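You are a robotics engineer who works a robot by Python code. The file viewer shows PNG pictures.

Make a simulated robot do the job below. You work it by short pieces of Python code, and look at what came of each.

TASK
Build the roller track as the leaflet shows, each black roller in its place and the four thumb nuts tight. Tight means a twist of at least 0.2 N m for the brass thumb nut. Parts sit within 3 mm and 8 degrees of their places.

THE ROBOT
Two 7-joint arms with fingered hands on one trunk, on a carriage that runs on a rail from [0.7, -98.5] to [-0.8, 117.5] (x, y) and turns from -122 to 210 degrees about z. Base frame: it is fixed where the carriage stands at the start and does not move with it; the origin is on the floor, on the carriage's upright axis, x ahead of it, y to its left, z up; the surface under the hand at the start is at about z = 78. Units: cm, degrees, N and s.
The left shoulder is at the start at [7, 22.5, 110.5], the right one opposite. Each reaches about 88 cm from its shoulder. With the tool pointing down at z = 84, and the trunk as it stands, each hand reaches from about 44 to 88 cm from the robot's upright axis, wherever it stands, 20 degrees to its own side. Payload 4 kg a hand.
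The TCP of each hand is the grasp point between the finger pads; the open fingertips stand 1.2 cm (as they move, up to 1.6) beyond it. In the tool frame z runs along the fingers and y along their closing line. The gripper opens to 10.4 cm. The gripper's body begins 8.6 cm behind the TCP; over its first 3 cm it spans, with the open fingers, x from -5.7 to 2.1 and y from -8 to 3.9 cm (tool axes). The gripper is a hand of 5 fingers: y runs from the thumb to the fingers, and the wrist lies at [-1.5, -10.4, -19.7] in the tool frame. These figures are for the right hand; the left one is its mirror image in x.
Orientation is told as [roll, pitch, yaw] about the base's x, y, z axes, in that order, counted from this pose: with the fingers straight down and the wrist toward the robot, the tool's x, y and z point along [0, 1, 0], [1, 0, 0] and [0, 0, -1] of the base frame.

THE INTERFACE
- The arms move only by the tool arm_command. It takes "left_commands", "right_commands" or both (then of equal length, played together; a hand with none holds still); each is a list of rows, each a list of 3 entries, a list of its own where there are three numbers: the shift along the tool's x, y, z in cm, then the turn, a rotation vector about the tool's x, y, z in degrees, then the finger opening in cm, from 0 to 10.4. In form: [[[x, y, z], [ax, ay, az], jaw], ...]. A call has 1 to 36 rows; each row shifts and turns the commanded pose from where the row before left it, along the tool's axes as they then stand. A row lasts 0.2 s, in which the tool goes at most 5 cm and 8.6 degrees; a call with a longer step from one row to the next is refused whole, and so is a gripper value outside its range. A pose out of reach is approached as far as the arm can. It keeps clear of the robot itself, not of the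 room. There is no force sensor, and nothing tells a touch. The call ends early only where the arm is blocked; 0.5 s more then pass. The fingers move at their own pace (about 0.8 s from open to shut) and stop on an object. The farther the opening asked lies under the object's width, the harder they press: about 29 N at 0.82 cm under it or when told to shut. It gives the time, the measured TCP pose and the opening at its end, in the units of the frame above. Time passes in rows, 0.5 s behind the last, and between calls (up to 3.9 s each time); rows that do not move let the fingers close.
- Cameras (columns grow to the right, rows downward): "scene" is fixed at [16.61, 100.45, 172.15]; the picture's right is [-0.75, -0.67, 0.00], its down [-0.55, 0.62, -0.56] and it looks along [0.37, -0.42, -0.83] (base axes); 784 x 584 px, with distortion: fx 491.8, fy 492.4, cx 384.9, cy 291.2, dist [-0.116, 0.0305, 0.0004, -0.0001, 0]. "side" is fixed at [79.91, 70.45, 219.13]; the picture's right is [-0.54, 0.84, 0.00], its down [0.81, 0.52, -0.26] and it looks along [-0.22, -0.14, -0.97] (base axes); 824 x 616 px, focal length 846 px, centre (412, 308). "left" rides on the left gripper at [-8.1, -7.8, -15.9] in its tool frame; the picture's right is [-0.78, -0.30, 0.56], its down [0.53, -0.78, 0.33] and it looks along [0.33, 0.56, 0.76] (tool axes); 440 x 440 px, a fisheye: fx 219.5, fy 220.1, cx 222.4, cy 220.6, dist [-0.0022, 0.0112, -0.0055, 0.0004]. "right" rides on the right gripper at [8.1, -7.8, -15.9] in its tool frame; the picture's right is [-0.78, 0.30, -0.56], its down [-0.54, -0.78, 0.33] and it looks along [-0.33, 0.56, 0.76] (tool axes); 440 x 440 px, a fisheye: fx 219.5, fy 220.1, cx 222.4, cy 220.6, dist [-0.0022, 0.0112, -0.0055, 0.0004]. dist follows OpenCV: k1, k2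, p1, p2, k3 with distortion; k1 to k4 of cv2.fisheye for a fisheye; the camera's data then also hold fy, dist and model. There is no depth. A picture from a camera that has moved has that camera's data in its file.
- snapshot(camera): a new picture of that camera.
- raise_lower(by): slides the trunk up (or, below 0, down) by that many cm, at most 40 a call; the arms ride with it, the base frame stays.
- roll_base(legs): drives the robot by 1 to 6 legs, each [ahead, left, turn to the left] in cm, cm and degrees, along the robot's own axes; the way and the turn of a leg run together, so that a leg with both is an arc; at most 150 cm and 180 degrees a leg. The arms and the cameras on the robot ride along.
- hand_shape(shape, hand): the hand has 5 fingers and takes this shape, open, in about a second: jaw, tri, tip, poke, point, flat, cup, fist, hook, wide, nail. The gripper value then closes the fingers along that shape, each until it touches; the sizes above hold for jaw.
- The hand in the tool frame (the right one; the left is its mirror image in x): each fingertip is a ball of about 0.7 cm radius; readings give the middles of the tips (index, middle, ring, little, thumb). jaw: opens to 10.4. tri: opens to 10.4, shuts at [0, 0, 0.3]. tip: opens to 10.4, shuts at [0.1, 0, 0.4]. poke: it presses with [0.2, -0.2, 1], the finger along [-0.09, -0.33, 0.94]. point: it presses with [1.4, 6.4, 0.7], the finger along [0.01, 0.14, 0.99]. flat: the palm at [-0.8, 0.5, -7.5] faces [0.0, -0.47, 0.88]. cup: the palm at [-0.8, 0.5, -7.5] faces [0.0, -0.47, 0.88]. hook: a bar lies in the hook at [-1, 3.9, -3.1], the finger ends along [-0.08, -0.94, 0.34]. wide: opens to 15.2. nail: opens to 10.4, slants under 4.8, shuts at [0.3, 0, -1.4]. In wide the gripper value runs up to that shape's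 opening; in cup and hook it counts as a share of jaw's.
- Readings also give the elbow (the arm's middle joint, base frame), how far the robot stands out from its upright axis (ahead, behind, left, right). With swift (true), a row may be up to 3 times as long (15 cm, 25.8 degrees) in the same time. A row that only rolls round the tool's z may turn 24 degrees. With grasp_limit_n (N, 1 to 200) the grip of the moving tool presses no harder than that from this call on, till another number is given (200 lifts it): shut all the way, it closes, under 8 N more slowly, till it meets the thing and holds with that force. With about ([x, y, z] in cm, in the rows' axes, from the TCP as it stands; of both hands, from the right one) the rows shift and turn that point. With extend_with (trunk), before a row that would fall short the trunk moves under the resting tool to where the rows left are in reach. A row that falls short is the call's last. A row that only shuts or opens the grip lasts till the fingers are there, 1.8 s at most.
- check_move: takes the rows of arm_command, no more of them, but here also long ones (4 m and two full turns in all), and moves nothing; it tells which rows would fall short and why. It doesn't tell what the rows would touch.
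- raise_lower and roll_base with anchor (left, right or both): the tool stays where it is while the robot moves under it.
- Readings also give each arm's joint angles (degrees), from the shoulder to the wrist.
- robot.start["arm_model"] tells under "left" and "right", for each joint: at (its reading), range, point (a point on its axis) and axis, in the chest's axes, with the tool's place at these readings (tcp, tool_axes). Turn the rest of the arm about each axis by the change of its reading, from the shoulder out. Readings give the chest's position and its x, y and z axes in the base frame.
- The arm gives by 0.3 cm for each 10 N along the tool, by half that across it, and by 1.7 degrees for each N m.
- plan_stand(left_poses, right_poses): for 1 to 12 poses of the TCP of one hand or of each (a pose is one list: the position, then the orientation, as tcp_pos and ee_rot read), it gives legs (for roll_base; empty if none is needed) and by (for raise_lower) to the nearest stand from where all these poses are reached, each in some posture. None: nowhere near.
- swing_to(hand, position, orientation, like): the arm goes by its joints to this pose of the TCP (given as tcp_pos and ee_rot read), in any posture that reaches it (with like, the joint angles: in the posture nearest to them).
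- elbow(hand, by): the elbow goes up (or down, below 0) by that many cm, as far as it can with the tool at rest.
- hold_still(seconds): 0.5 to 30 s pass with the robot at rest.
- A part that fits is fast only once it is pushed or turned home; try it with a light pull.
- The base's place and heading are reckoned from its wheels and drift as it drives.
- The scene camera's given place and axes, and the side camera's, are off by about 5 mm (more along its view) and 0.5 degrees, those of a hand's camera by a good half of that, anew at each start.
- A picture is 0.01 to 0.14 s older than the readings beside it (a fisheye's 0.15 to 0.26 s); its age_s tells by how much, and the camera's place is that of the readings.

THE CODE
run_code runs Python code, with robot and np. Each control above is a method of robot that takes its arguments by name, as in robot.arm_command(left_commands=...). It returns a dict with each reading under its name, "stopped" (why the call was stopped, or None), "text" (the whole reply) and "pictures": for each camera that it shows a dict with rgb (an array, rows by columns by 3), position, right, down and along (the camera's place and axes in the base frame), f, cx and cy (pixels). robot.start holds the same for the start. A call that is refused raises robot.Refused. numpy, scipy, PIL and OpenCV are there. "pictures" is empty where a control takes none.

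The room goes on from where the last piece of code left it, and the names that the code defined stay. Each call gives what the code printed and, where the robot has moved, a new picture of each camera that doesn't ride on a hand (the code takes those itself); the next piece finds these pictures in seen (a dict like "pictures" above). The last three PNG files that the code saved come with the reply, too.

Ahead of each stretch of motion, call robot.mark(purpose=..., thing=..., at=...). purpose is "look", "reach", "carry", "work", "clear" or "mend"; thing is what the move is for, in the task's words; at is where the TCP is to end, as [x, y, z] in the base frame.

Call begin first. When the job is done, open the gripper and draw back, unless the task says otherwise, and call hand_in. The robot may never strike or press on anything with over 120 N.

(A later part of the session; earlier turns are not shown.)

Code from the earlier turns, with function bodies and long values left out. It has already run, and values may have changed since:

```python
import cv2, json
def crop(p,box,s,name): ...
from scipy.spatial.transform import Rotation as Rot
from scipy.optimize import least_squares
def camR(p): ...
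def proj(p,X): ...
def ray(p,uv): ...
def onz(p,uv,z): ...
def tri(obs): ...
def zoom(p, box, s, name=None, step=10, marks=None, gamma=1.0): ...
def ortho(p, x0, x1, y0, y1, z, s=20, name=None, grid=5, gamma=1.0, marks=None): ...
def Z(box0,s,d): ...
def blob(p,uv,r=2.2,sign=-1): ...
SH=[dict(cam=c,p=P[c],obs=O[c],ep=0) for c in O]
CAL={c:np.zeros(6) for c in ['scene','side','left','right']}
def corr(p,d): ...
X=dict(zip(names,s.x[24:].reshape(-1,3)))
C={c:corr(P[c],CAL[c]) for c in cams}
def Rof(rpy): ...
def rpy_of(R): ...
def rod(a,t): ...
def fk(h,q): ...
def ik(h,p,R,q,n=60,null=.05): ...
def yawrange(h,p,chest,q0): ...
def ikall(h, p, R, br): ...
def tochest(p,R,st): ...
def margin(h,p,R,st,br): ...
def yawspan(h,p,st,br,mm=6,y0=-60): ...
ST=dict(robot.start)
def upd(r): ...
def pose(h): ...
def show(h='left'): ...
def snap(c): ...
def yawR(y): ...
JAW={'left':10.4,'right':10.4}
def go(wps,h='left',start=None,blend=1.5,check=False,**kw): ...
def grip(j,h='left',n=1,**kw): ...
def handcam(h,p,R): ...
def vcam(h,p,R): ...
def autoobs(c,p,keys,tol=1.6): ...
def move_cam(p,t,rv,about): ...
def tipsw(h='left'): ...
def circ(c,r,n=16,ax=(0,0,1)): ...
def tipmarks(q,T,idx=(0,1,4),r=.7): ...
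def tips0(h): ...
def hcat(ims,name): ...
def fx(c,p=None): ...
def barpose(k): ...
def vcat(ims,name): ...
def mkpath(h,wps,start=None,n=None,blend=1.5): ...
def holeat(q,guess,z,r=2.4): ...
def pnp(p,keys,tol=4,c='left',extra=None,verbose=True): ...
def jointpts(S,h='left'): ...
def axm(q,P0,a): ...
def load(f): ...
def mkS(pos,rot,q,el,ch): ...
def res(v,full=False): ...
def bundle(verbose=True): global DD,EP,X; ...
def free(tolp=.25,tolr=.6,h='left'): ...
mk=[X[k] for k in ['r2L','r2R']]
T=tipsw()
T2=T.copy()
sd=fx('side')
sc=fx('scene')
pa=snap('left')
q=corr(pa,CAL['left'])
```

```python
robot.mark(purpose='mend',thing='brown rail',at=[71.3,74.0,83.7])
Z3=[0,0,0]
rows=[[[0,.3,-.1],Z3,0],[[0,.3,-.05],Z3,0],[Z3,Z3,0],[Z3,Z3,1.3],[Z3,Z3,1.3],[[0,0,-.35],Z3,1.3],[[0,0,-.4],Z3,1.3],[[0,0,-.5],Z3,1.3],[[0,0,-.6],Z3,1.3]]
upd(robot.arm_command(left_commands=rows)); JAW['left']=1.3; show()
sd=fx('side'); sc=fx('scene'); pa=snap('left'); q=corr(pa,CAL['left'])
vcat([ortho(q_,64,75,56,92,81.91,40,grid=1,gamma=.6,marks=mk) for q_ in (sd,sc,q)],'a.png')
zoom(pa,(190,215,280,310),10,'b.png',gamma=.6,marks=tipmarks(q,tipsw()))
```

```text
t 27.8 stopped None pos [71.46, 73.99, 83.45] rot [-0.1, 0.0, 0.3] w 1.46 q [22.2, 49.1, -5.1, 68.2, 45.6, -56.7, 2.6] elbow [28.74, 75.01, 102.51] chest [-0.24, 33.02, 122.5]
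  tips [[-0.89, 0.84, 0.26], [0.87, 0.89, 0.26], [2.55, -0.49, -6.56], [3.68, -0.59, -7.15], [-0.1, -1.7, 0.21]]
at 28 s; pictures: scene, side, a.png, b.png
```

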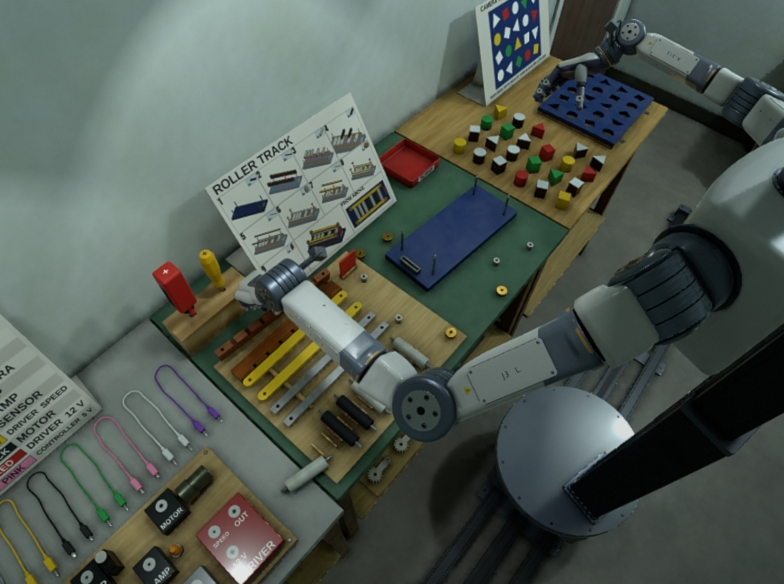

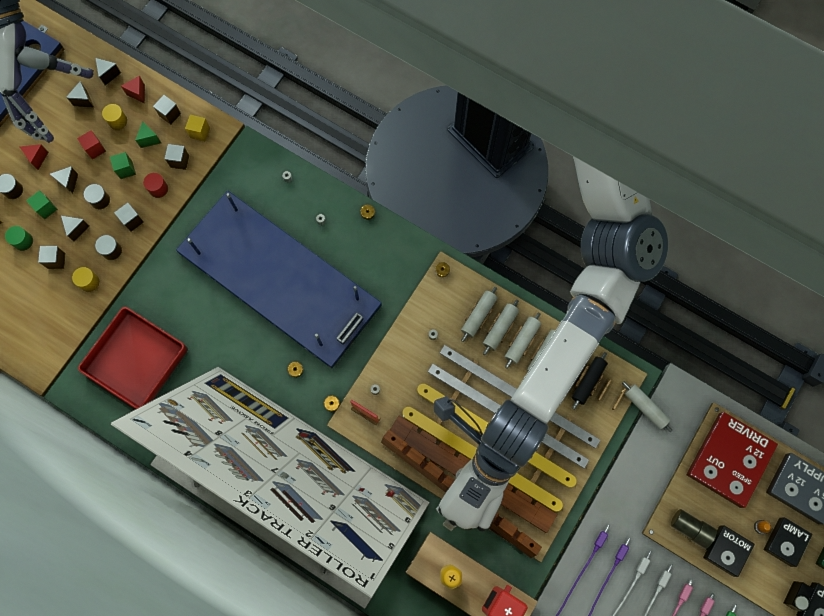

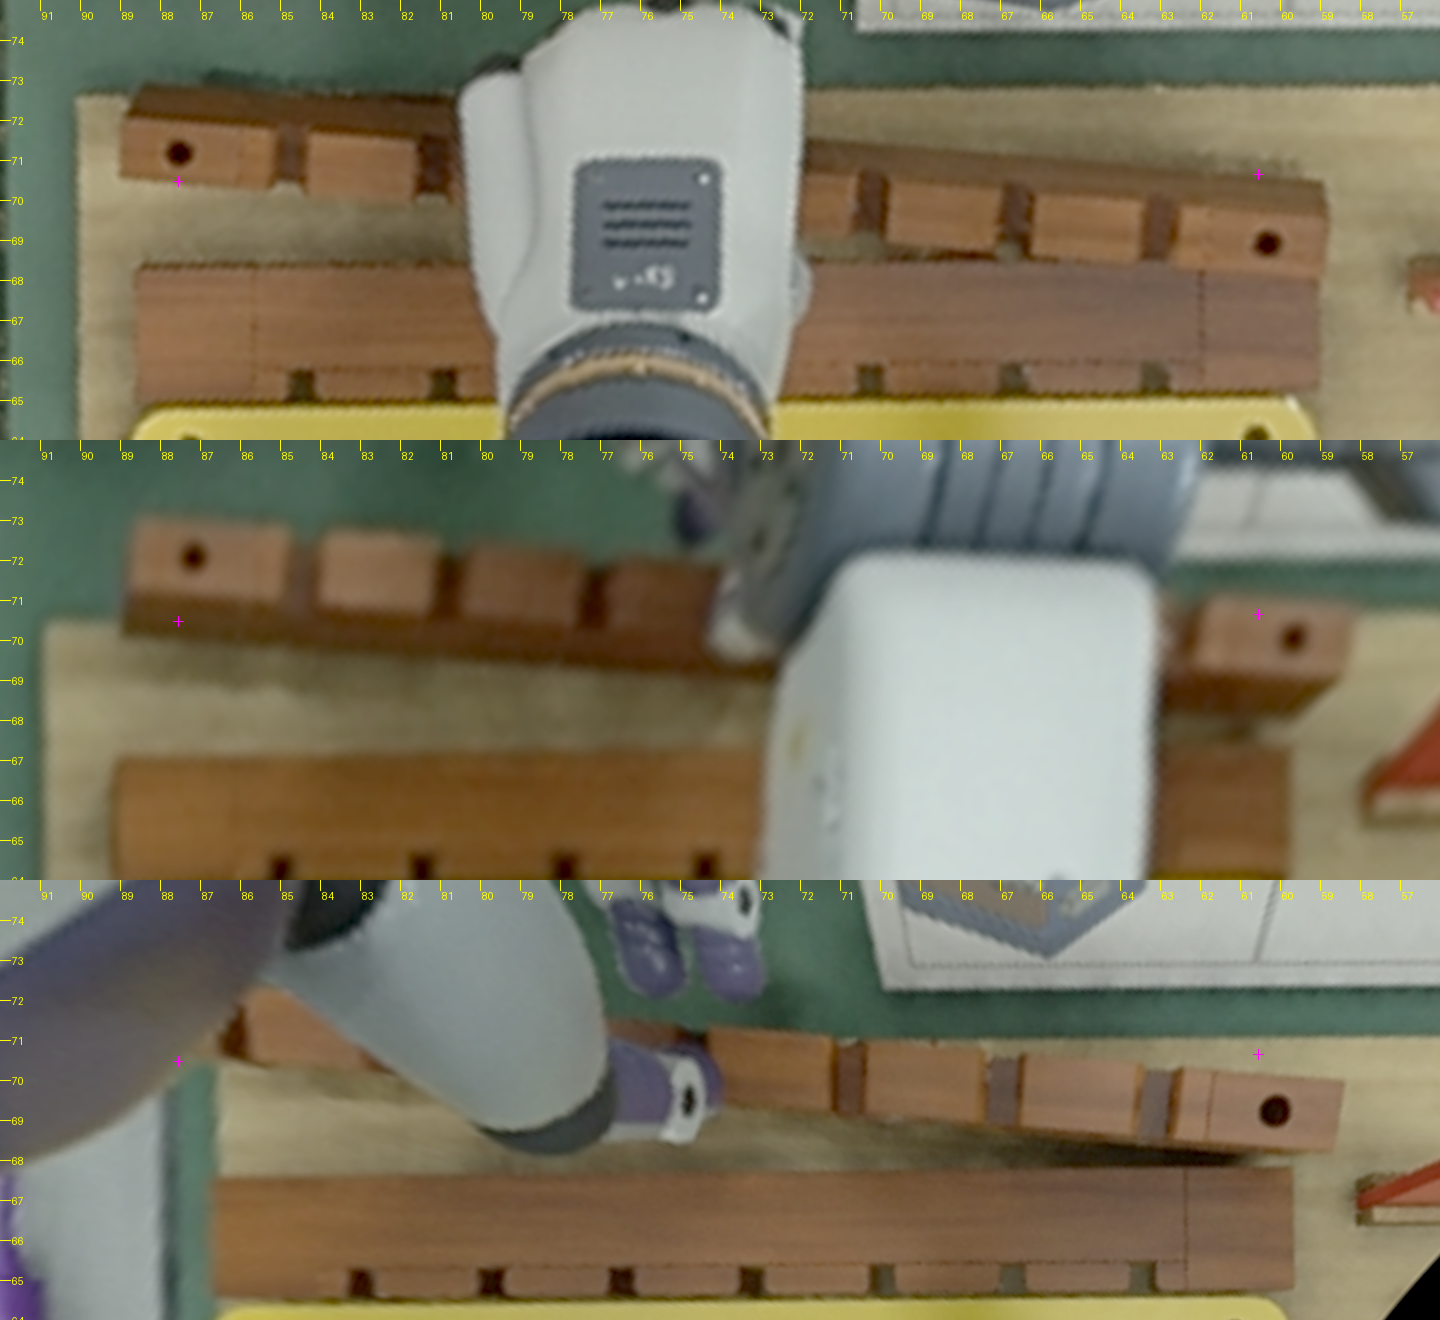

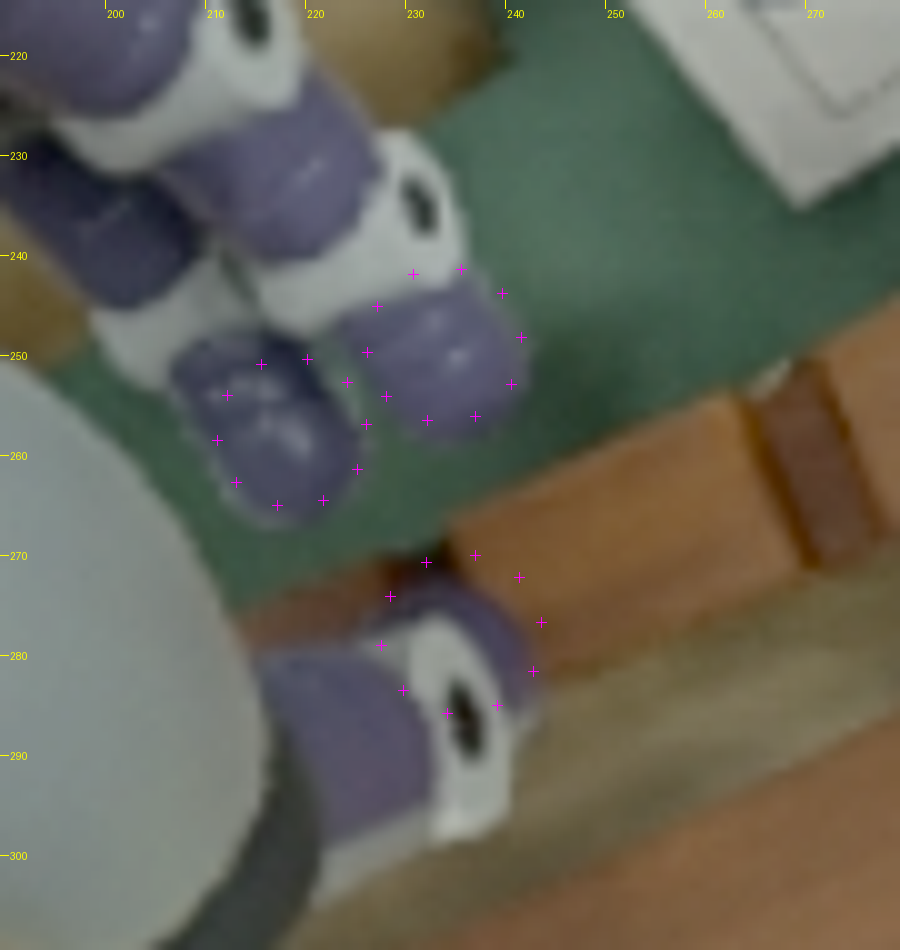

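```python
from scipy.ndimage import map_coordinates, gaussian_filter
def edge_off(q,img,Pw,Tw,rng=3.0):
    # offset (px) of the strongest colour step along the normal, for each sample
    u=proj(q,Pw); t=proj(q,Pw+.05*Tw)-u; t/=np.linalg.norm(t,axis=1)[:,None]; n=np.c_[-t[:,1],t[:,0]]
    s=np.arange(-rng-.5,rng+.51,.25); prof=0
    for k in (-1.5,-.5,.5,1.5):
        pts=u[:,None]+s[None,:,None]*n[:,None]+k*t[:,None]
        prof=prof+np.stack([map_coordinates(img[...,c],[pts[...,1],pts[...,0]],order=1,mode='nearest') for c in range(3)],-1)/4
    g=np.linalg.norm(prof[:,4:]-prof[:,:-4],axis=-1); ss=s[2:-2]; i=g.argmax(1); off=np.zeros(len(u))
    for j in range(len(u)):
        m=(abs(ss-ss[i[j]])<=1.3); w=np.clip(g[j]-.6*g[j,i[j]],0,None)*m; off[j]=(w*ss).sum()/max(w.sum(),1e-9)
    H,W=img.shape[:2]; ok=(g.max(1)>6)&(i>0)&(i<len(ss)-1)&(u[:,0]>3)&(u[:,0]<W-3)&(u[:,1]>3)&(u[:,1]<H-3)
    return u+off[:,None]*n,n,ok
def barR(v): return Rot.from_euler('yxz',[v[3],v[4],v[5]],degrees=True).as_matrix()   # roll about its length, slope, yaw
BAR={'rail':(1.6,3.37),'steel':(1.6,.3),'yellow':(2.0,.6)}
def fitbar(kind,v0,views,rng=(3,2,1.5),rollprior=None,verbose=True):
    # v = x,y,z of the middle of the top, roll, slope, yaw; views: (camera, holes to use, sample places along the bar)
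    Wd,H=BAR[kind]; v=np.array(v0,float)
    for it,rg in enumerate(rng):
        obs=[];hob=[]; R=barR(v)
        for q,holes,ss in views:
            img=q['rgb'].astype(np.float32)
            for sg in holes:
                Pw=v[:3]+R@[0,13.5*sg,0]; d=np.linalg.norm(Pw-q['position']); r=max(2.3,0.33/d*q['f']+1.0)
                hob.append((q,np.array([0,13.5*sg,0.]),blob(q,blob(q,proj(q,Pw),r+(.8 if it==0 else 0)),r)))
            if len(ss):
                cl=R.T@(q['position']-v[:3]); cs=np.array([[-Wd/2,0],[Wd/2,0],[-Wd/2,-H],[Wd/2,-H]])
                an=np.arctan2(cs[:,0]-cl[0],cl[2]-cs[:,1])
                for e in (an.argmin(),an.argmax()):
                    L=np.array([[cs[e,0],s_,cs[e,1]] for s_ in ss]); uv,n,ok=edge_off(q,img,v[:3]+L@R.T,np.tile(R[:,1],(len(L),1)),rg)
                    obs.append((q,L[ok],uv[ok],n[ok]))
        def res(v):
            R=barR(v); r=[(proj(q,v[:3]+R@L)-b)/.15 for q,L,b in hob]
            r+=[((proj(q,v[:3]+L@R.T)-uv)*n).sum(1)/.5 for q,L,uv,n in obs if len(L)]
            r.append((v-v0)/[2,2,2,rollprior or 20,10,10]); return np.concatenate(r)
        s=least_squares(res,v,loss='cauchy' if it else 'soft_l1'); v=s.x
    R=barR(v)
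    if verbose:
        print('bar',v,'holes res',[np.round(proj(q,v[:3]+R@L)-b,1).tolist() for q,L,b in hob],'edges',[(len(L),round(float(np.median(((proj(q,v[:3]+L@R.T)-uv)*n).sum(1))),2)) for q,L,uv,n in obs if len(L)])
    return v
def barmarks(kind,v,q):
    Wd,H=BAR[kind]; R=barR(v); L=[[a*Wd/2,s_,-b*H] for a in(-1,1) for b in (0,1) for s_ in (-15,-12.6,-9,-5.4,5.4,9,12.6,15)]+[[0,13.5,0],[0,-13.5,0]]
    return proj(q,v[:3]+np.array(L)@R.T)
def showbar(kind,v,qs,name,s=5,pad=14):
    ims=[]
    for q in qs:
        m=barmarks(kind,v,q); H,W=q['rgb'].shape[:2]; b=(max(int(m[:,0].min())-pad,0),max(int(m[:,1].min())-pad,0),min(int(m[:,0].max())+pad,W),min(int(m[:,1].max())+pad,H))
        ims.append(zoom(q,b,min(s*1.3,700/(b[2]-b[0])),step=20,gamma=.65,marks=m))
    hcat(ims,name)
SR=[-14.3,-12.6,-11.8,-9.6,-9,-8.4,-6,-5.4,-4.8]; SL=[-s_ for s_ in SR]
# check on the start pictures first
c,y=barpose('r2'); fitbar('rail',[c[0],c[1],c[2],0,0,y],[(C['side'],(1,-1),SR+SL),(C['scene'],(1,-1),[]),(SH[6]['q'],(-1,),SR)])
hl=tri([(sd,proj(sd,[71.15,87.5,81.91])),(sc,proj(sc,[72.1,87.15,81.91]))])[0]; hr=tri([(sd,proj(sd,[68.9,60.3,81.91])),(sc,proj(sc,[70.05,59.65,81.91]))])[0]; print(hl,hr)
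v=fitbar('rail',np.r_[(hl+hr)/2,-11,0,-4.7],[(sd,(1,-1),SR+SL),(sc,(1,-1),SL+SR[:3]),(q,(-1,),SR)])
showbar('rail',v,[sd,sc,q],'a.png')
```

```text
bar [70.55 74.02 81.98  2.99 -0.15  0.37] holes res [[0.0, -0.0], [-0.1, 0.0], [-0.0, -0.0], [-0.0, -0.4], [-0.1, -0.5]] edges [(18, -0.12), (18, 0.15), (9, -1.09), (9, 0.03)]
[71.25 87.34 83.3 ] [69.04 60.43 83.63]
bar [ 70.14  73.88  83.38 -11.75  -0.42  -4.75] holes res [[-0.1, -0.0], [0.0, 0.0], [0.0, -0.1], [0.1, 0.3], [-0.1, -4.6]] edges [(16, -0.06), (12, -0.19), (12, -0.11), (12, -0.05), (9, 0.25), (1, 1.34)]
at 28 s; pictures: none, as the robot has not moved
```

View /workdir/runs/start0/a.png

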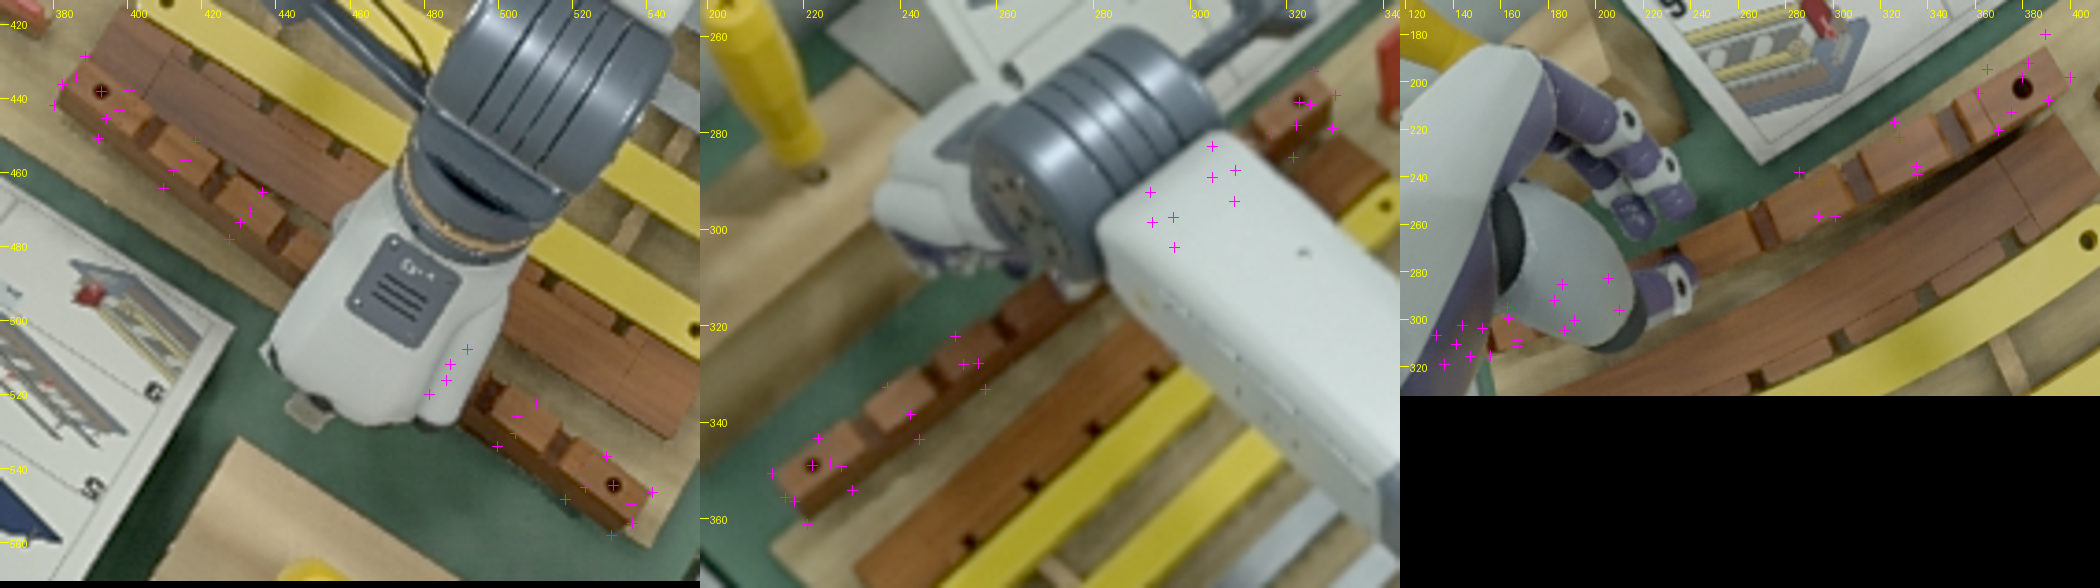

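```python
upd(robot.hold_still(seconds=1.0)); show()
sd=fx('side'); sc=fx('scene'); pa=snap('left'); q=corr(pa,CAL['left'])
v=fitbar('rail',v,[(sd,(1,-1),SR+SL),(sc,(1,-1),SL+SR[:3]),(q,(-1,),[])])
showbar('rail',v,[sd,sc,q],'d.png')
```

```text
t 28.8 stopped None pos [71.46, 74.0, 83.47] rot [-0.1, 0.0, 0.3] w 1.54 q [22.2, 49.1, -5.1, 68.2, 45.7, -56.8, 2.6] elbow [28.74, 75.01, 102.51] chest [-0.24, 33.02, 122.5]
  tips [[-0.89, 0.84, 0.26], [0.87, 0.89, 0.26], [2.55, -0.49, -6.56], [3.68, -0.59, -7.15], [-0.02, -1.42, 0.1]]
bar [ 70.43  73.86  83.59 -15.4   -0.8   -5.74] holes res [[-0.0, 0.0], [0.1, 0.1], [0.0, 0.1], [-0.1, -0.0], [0.5, -2.5]] edges [(16, -0.02), (15, 0.02), (11, -0.04), (12, 0.01)]
at 29 s; pictures: scene, side
```

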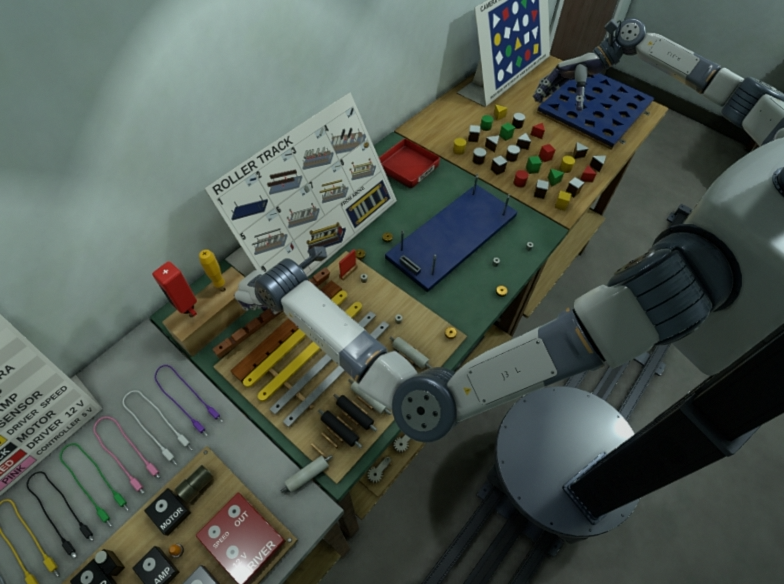

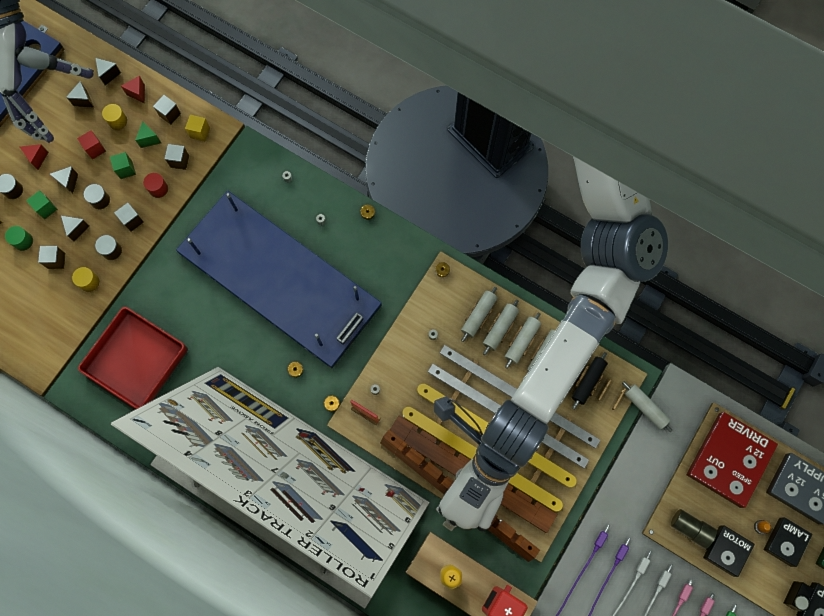

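```python
robot.mark(purpose='mend',thing='brown rail',at=[71.4,74.0,83.5])
grip(0,n=8,grasp_limit_n=10)
def look3():
    global sd,sc,pa,q
    sd=fx('side'); sc=fx('scene'); pa=snap('left'); q=corr(pa,CAL['left'])
def showbar(kind,v,qs,name,s=5,pad=14):
    ims=[]
    for q in qs:
        m=barmarks(kind,v,q); H,W=q['rgb'].shape[:2]; b=(max(int(m[:,0].min())-pad,0),max(int(m[:,1].min())-pad,0),min(int(m[:,0].max())+pad,W),min(int(m[:,1].max())+pad,H))
        ims.append(zoom(q,b,min(s*1.3,1780/len(qs)/(b[2]-b[0])),step=20,gamma=.65,marks=m))
    hcat(ims,name)
look3()
vcat([ortho(q_,64,76,56,92,83.5,40,grid=1,gamma=.6) for q_ in (sd,sc,q)],'a.png')
zoom(pa,(190,215,280,310),10,'b.png',gamma=.6,marks=tipmarks(q,tipsw()))
```

```text
t 31.1 stopped None pos [71.46, 74.01, 83.48] rot [-0.1, 0.0, 0.3] w 0.24 q [22.2, 49.1, -5.1, 68.2, 45.7, -56.8, 2.6] elbow [28.74, 75.01, 102.51] chest [-0.24, 33.02, 122.5]
  tips [[-0.76, 0.21, 0.23], [0.94, 0.37, 0.34], [2.46, -0.48, -6.48], [3.7, -0.56, -6.96], [-0.01, -1.41, 0.26]]
at 31 s; pictures: scene, side, a.png, b.png
```

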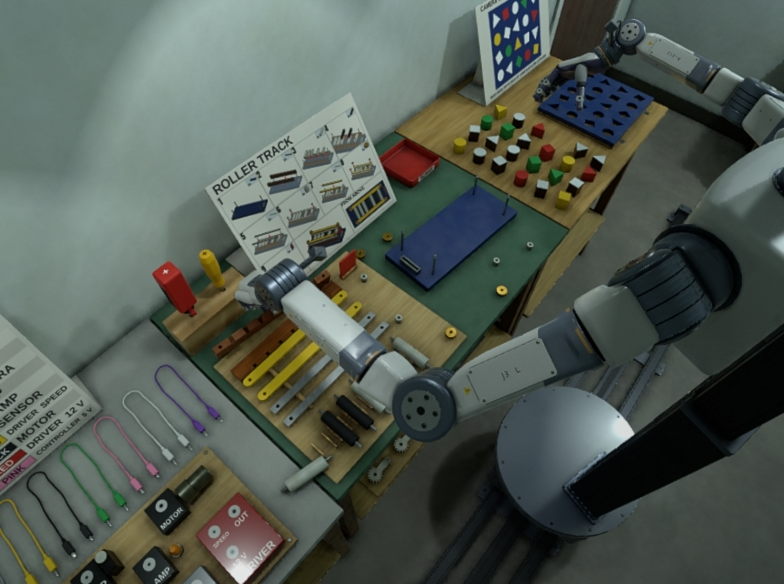

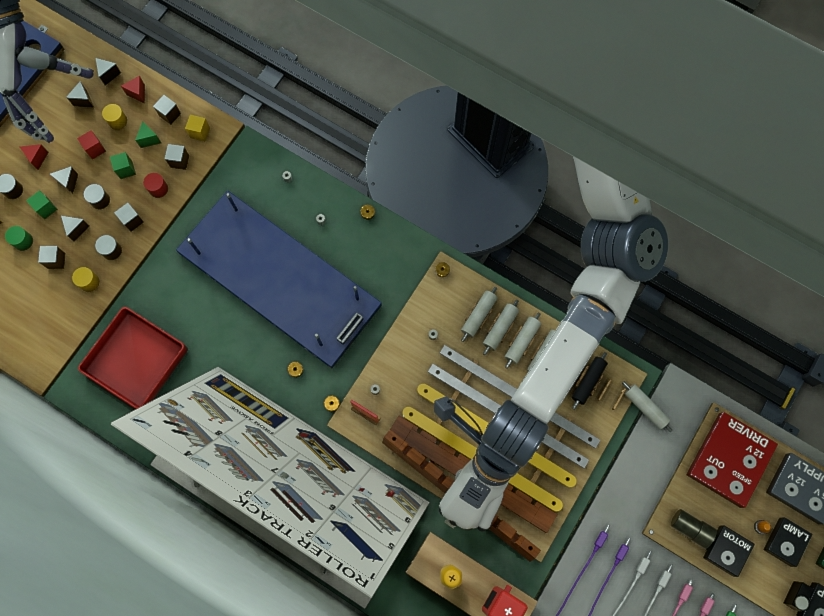

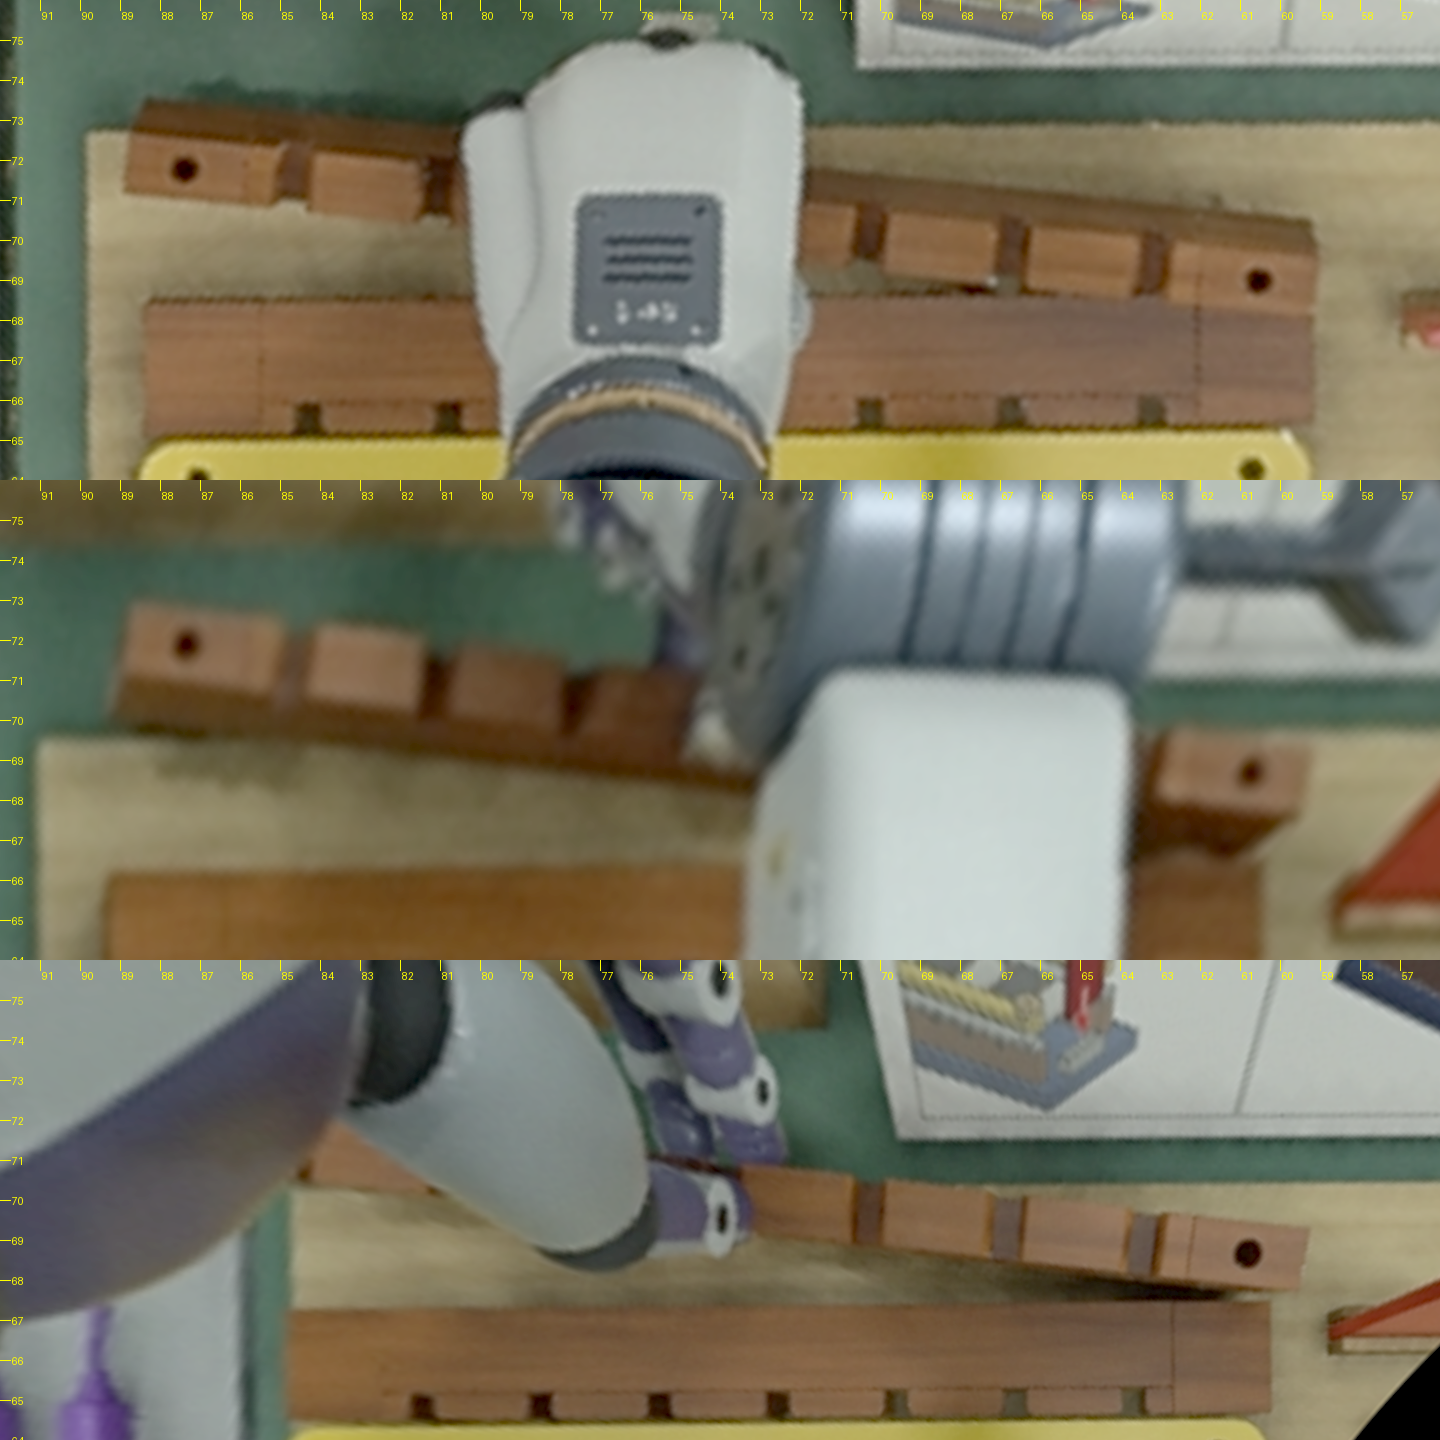

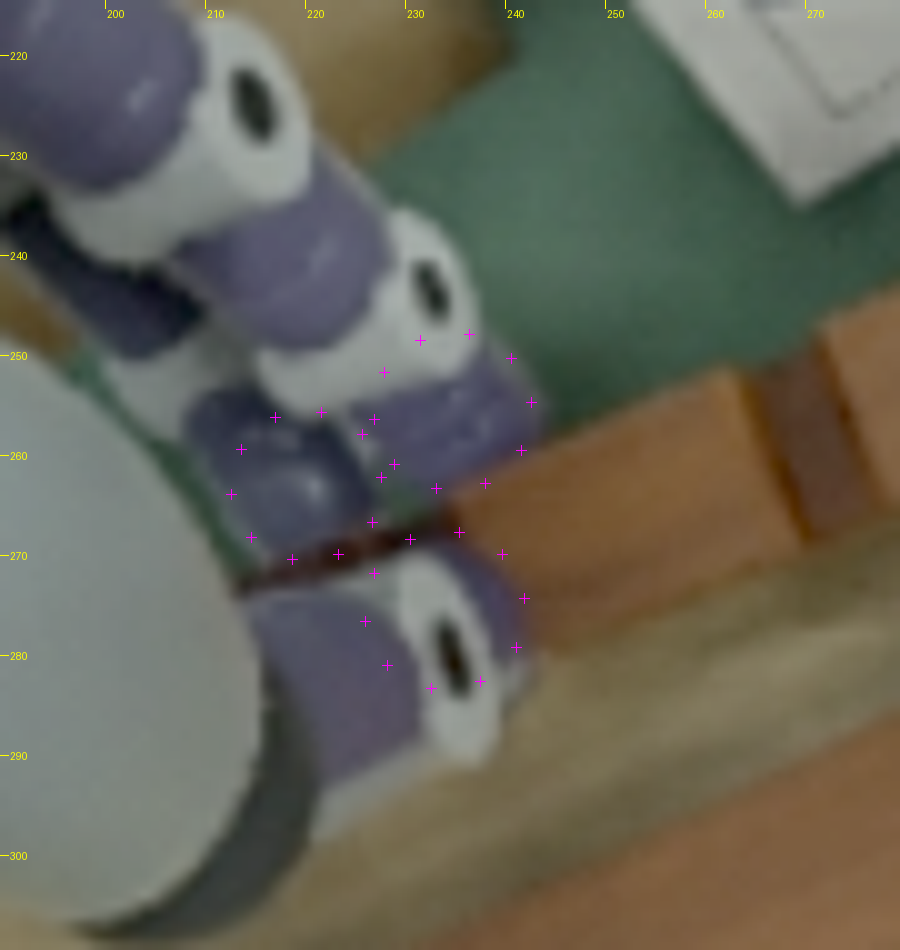

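```python
v=fitbar('rail',[70.4,73.9,83.5,-13,0.8,-5.9],[(sd,(1,-1),SR+SL),(sc,(1,-1),SL+SR[:3]),(q,(-1,),[])])
def studs(row):
    a,b=X['t'+row+'L'],X['t'+row+'R']; d=a-b; return (a+b)/2,np.degrees(np.arctan2(-d[0],d[1]))
def hand_for(v,vt,cur=None):
    p,R=cur if cur is not None else pose('left'); D=barR(vt)@barR(v).T
    return np.array(vt[:3])+D@(p-v[:3]),D@R
cF,yF=studs('F'); print(cF,yF)
vt=np.array([cF[0],cF[1],91.8,0,0,yF]); pt,Rt=hand_for(v,vt); print(pt,rpy_of(Rt))
p0,R0_=pose('left')
wps=[((p0[0]-.5,p0[1],89),None,0,2.0),((pt[0]+5,60,92.5),None,0,3.0),(pt,Rt,0,3.0)]
go(wps,check=True,blend=2.5)
```

```text
bar [ 70.36  73.94  83.35 -12.35   1.42  -5.99] holes res [[0.0, 0.0], [0.0, 0.2], [-0.1, -0.0], [0.0, -0.0], [0.1, -2.4]] edges [(15, 0.0), (15, -0.01), (10, -0.13), (12, -0.1)]
[61.   27.93 86.87] -4.295174003535473
[62.1  28.04 91.69] [-0.14 12.43  2.14]
22 every row is in reach
left fingertips at the last pose, as now bent (base frame): [[62.3, 27.3, 91.5], [62.4, 29.0, 91.5], [62.9, 30.6, 98.3], [62.9, 31.8, 98.8], [60.7, 28.0, 91.9]]
at 31 s; pictures: scene, side
```

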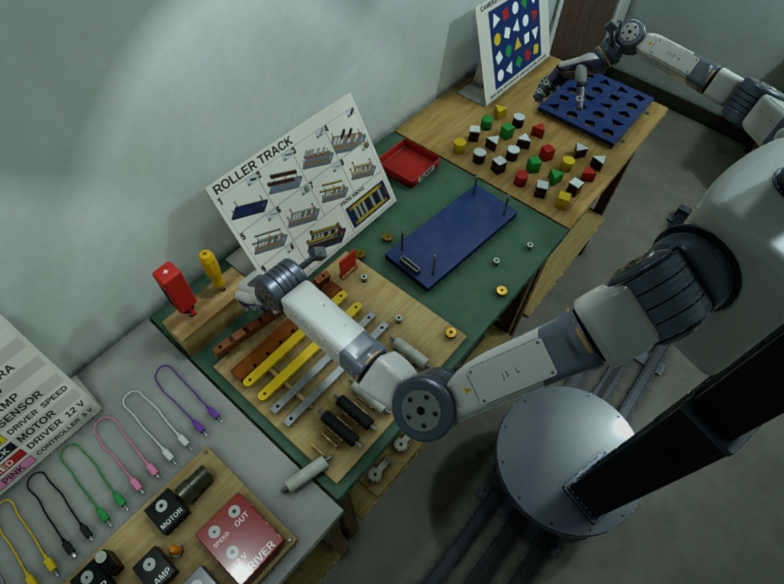

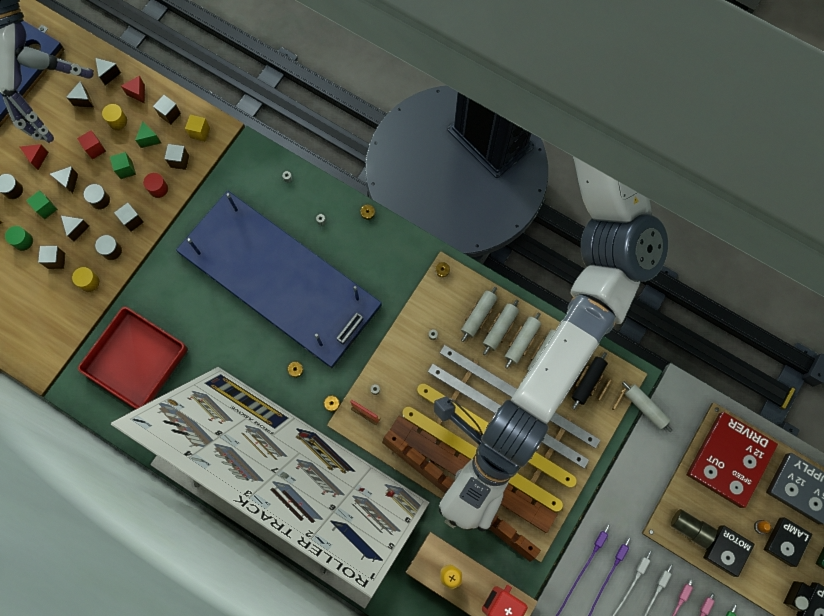

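```python
robot.mark(purpose='carry',thing='brown rail',at=[62.1,28.0,83.2])
go(wps+[(pt,Rt,0,3.0)]*5,blend=2.5)
look3(); pr=snap('right'); qr=corr(pr,CAL['right'])
showbar('rail',vt,[sd,sc,q],'a.png')
showbar('rail',vt,[qr],'b.png',s=7,pad=30)
```

```text
rows 23 err [0.08 0.11 0.09] [ 0.13  0.17 -0.07]
t 36.2 stopped None pos [62.18, 28.15, 91.78] rot [0.0, 12.6, 2.1] w 0.24 q [45.0, 11.5, -34.7, 87.1, 15.6, -102.4, 48.3] elbow [37.78, 52.22, 99.94] chest [-0.25, 33.01, 122.52]
  tips [[-0.76, 0.21, 0.23], [0.94, 0.37, 0.34], [2.53, -0.42, -6.63], [3.73, -0.62, -7.07], [-0.01, -1.41, 0.26]]
at 36 s; pictures: scene, side, a.png, b.png
```

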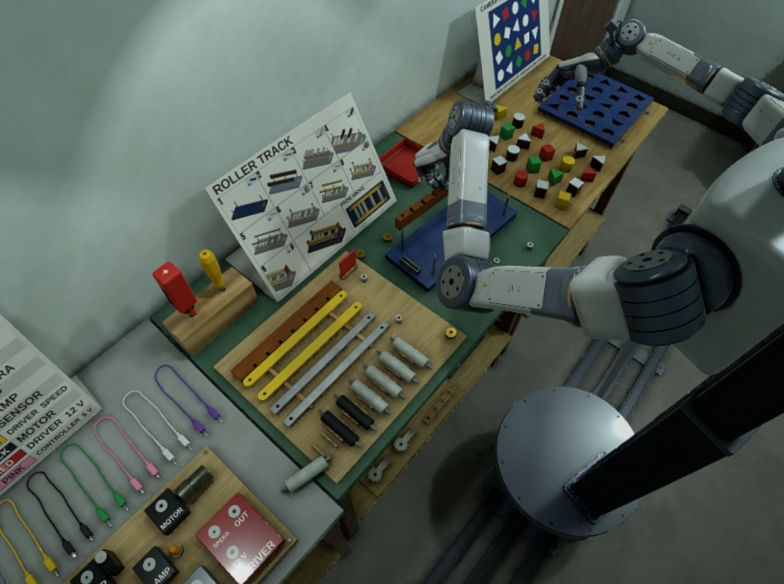

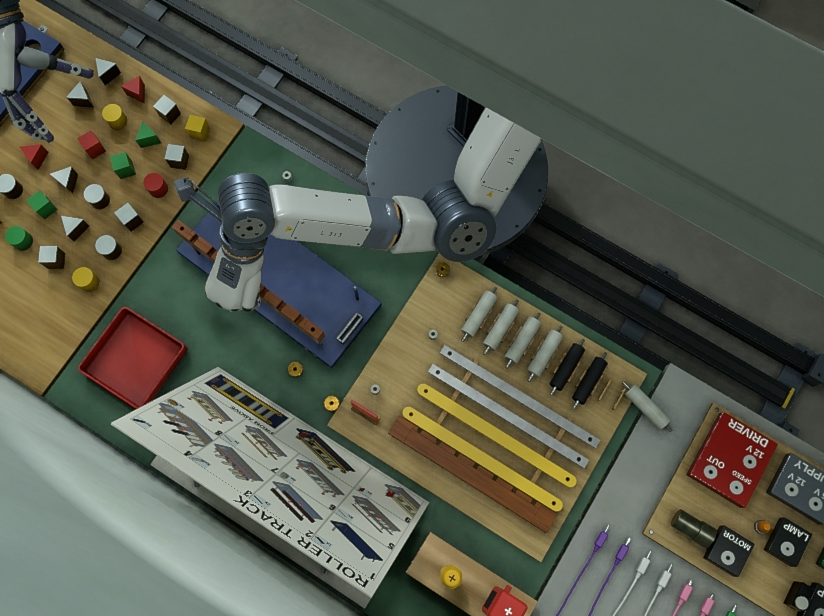

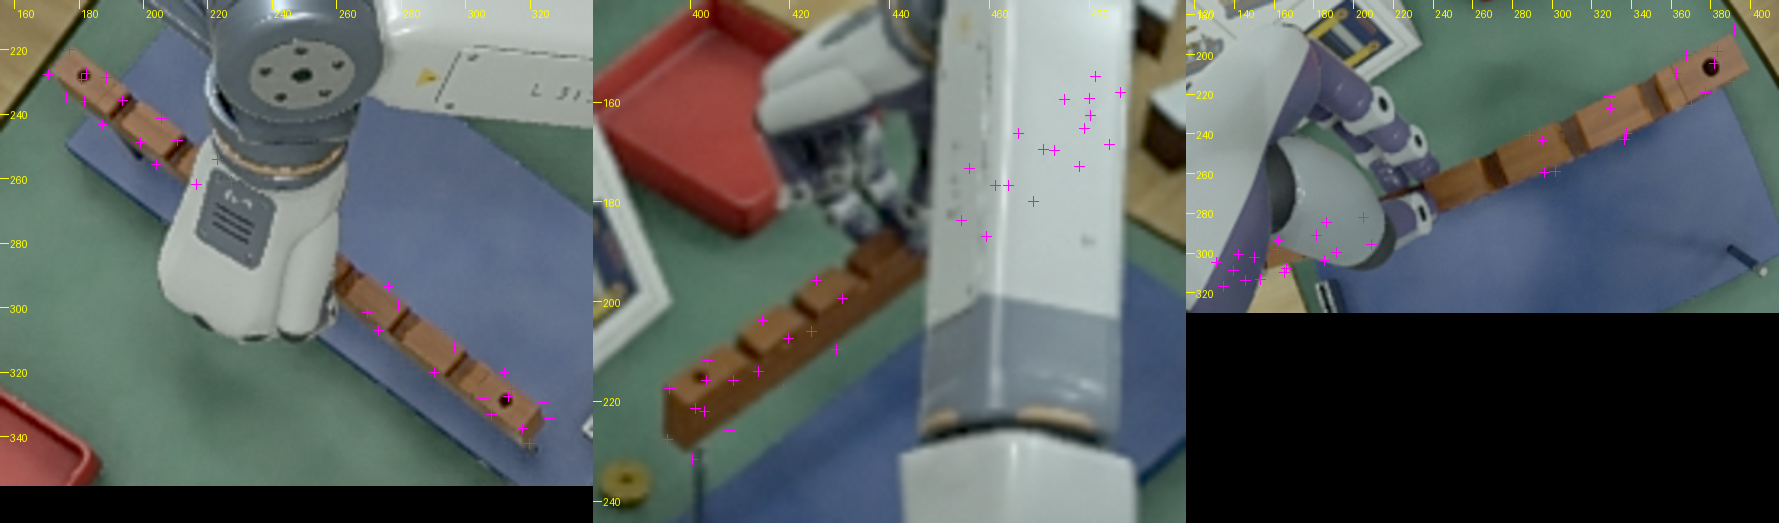

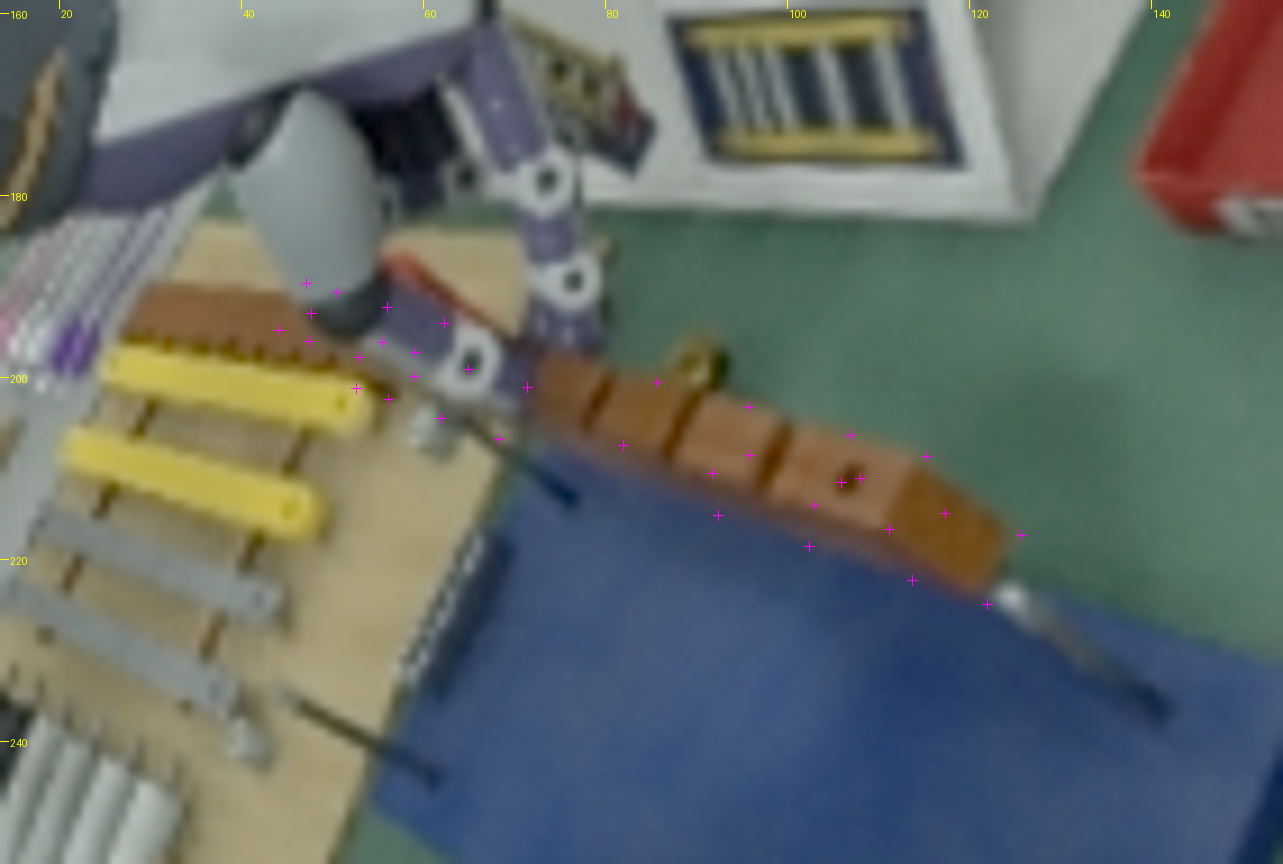

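```python
def align_right(p):
    # the resting right camera: take the calibrated pose, corrected by the image shift against the calibration picture
    q0=SH[7]['q']; a=cv2.cvtColor(q0['rgb'],cv2.COLOR_RGB2GRAY).astype(np.float32); b=cv2.cvtColor(p['rgb'],cv2.COLOR_RGB2GRAY).astype(np.float32)
    sh=[]
    for (x0,y0,x1,y1) in [(135,138,200,190),(160,255,215,345),(195,170,235,260)]:
        M=np.eye(2,3,dtype=np.float32); cc,M=cv2.findTransformECC(a[y0:y1,x0:x1],b[y0:y1,x0:x1],M,cv2.MOTION_TRANSLATION); sh.append(M[:,2])
    s_=np.median(sh,0); q=dict(q0); q['rgb']=p['rgb']; q['cx']=q0['cx']+s_[0]; q['cy']=q0['cy']+s_[1]; print('right shift',np.round(sh,2).tolist()); return q
qr=align_right(pr)
v=fitbar('rail',vt,[(sd,(1,-1),SR[:6]+SL[:6]),(sc,(1,),SL),(qr,(-1,),SR)])
print('target',vt)
v_=fitbar('rail',v,[(sd,(1,-1),SR[:6]+SL[:6]),(sc,(1,),SL)])
showbar('rail',v,[sd,sc,q],'a.png'); showbar('rail',v,[qr],'b.png',s=8,pad=20)
```

```text
right shift [[-0.33000001311302185, -0.009999999776482582], [-0.5400000214576721, -0.009999999776482582], [-0.6100000143051147, 0.12999999523162842]]
bar [61.07 27.99 91.93 -1.64 -0.3  -5.18] holes res [[0.0, 0.0], [-0.1, 0.1], [0.1, -0.0], [-0.2, -0.1]] edges [(12, -0.02), (12, 0.3), (9, -0.11), (9, 0.19), (9, -0.52), (9, -0.3)]
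target [61.   27.93 91.8   0.    0.   -4.3 ]
bar [61.06 27.99 91.92 -1.19 -0.27 -5.23] holes res [[0.0, 0.0], [-0.0, 0.0], [0.0, -0.0]] edges [(12, -0.08), (11, 0.13), (9, -0.19), (9, 0.16)]
at 36 s; pictures: a.png, b.png
```

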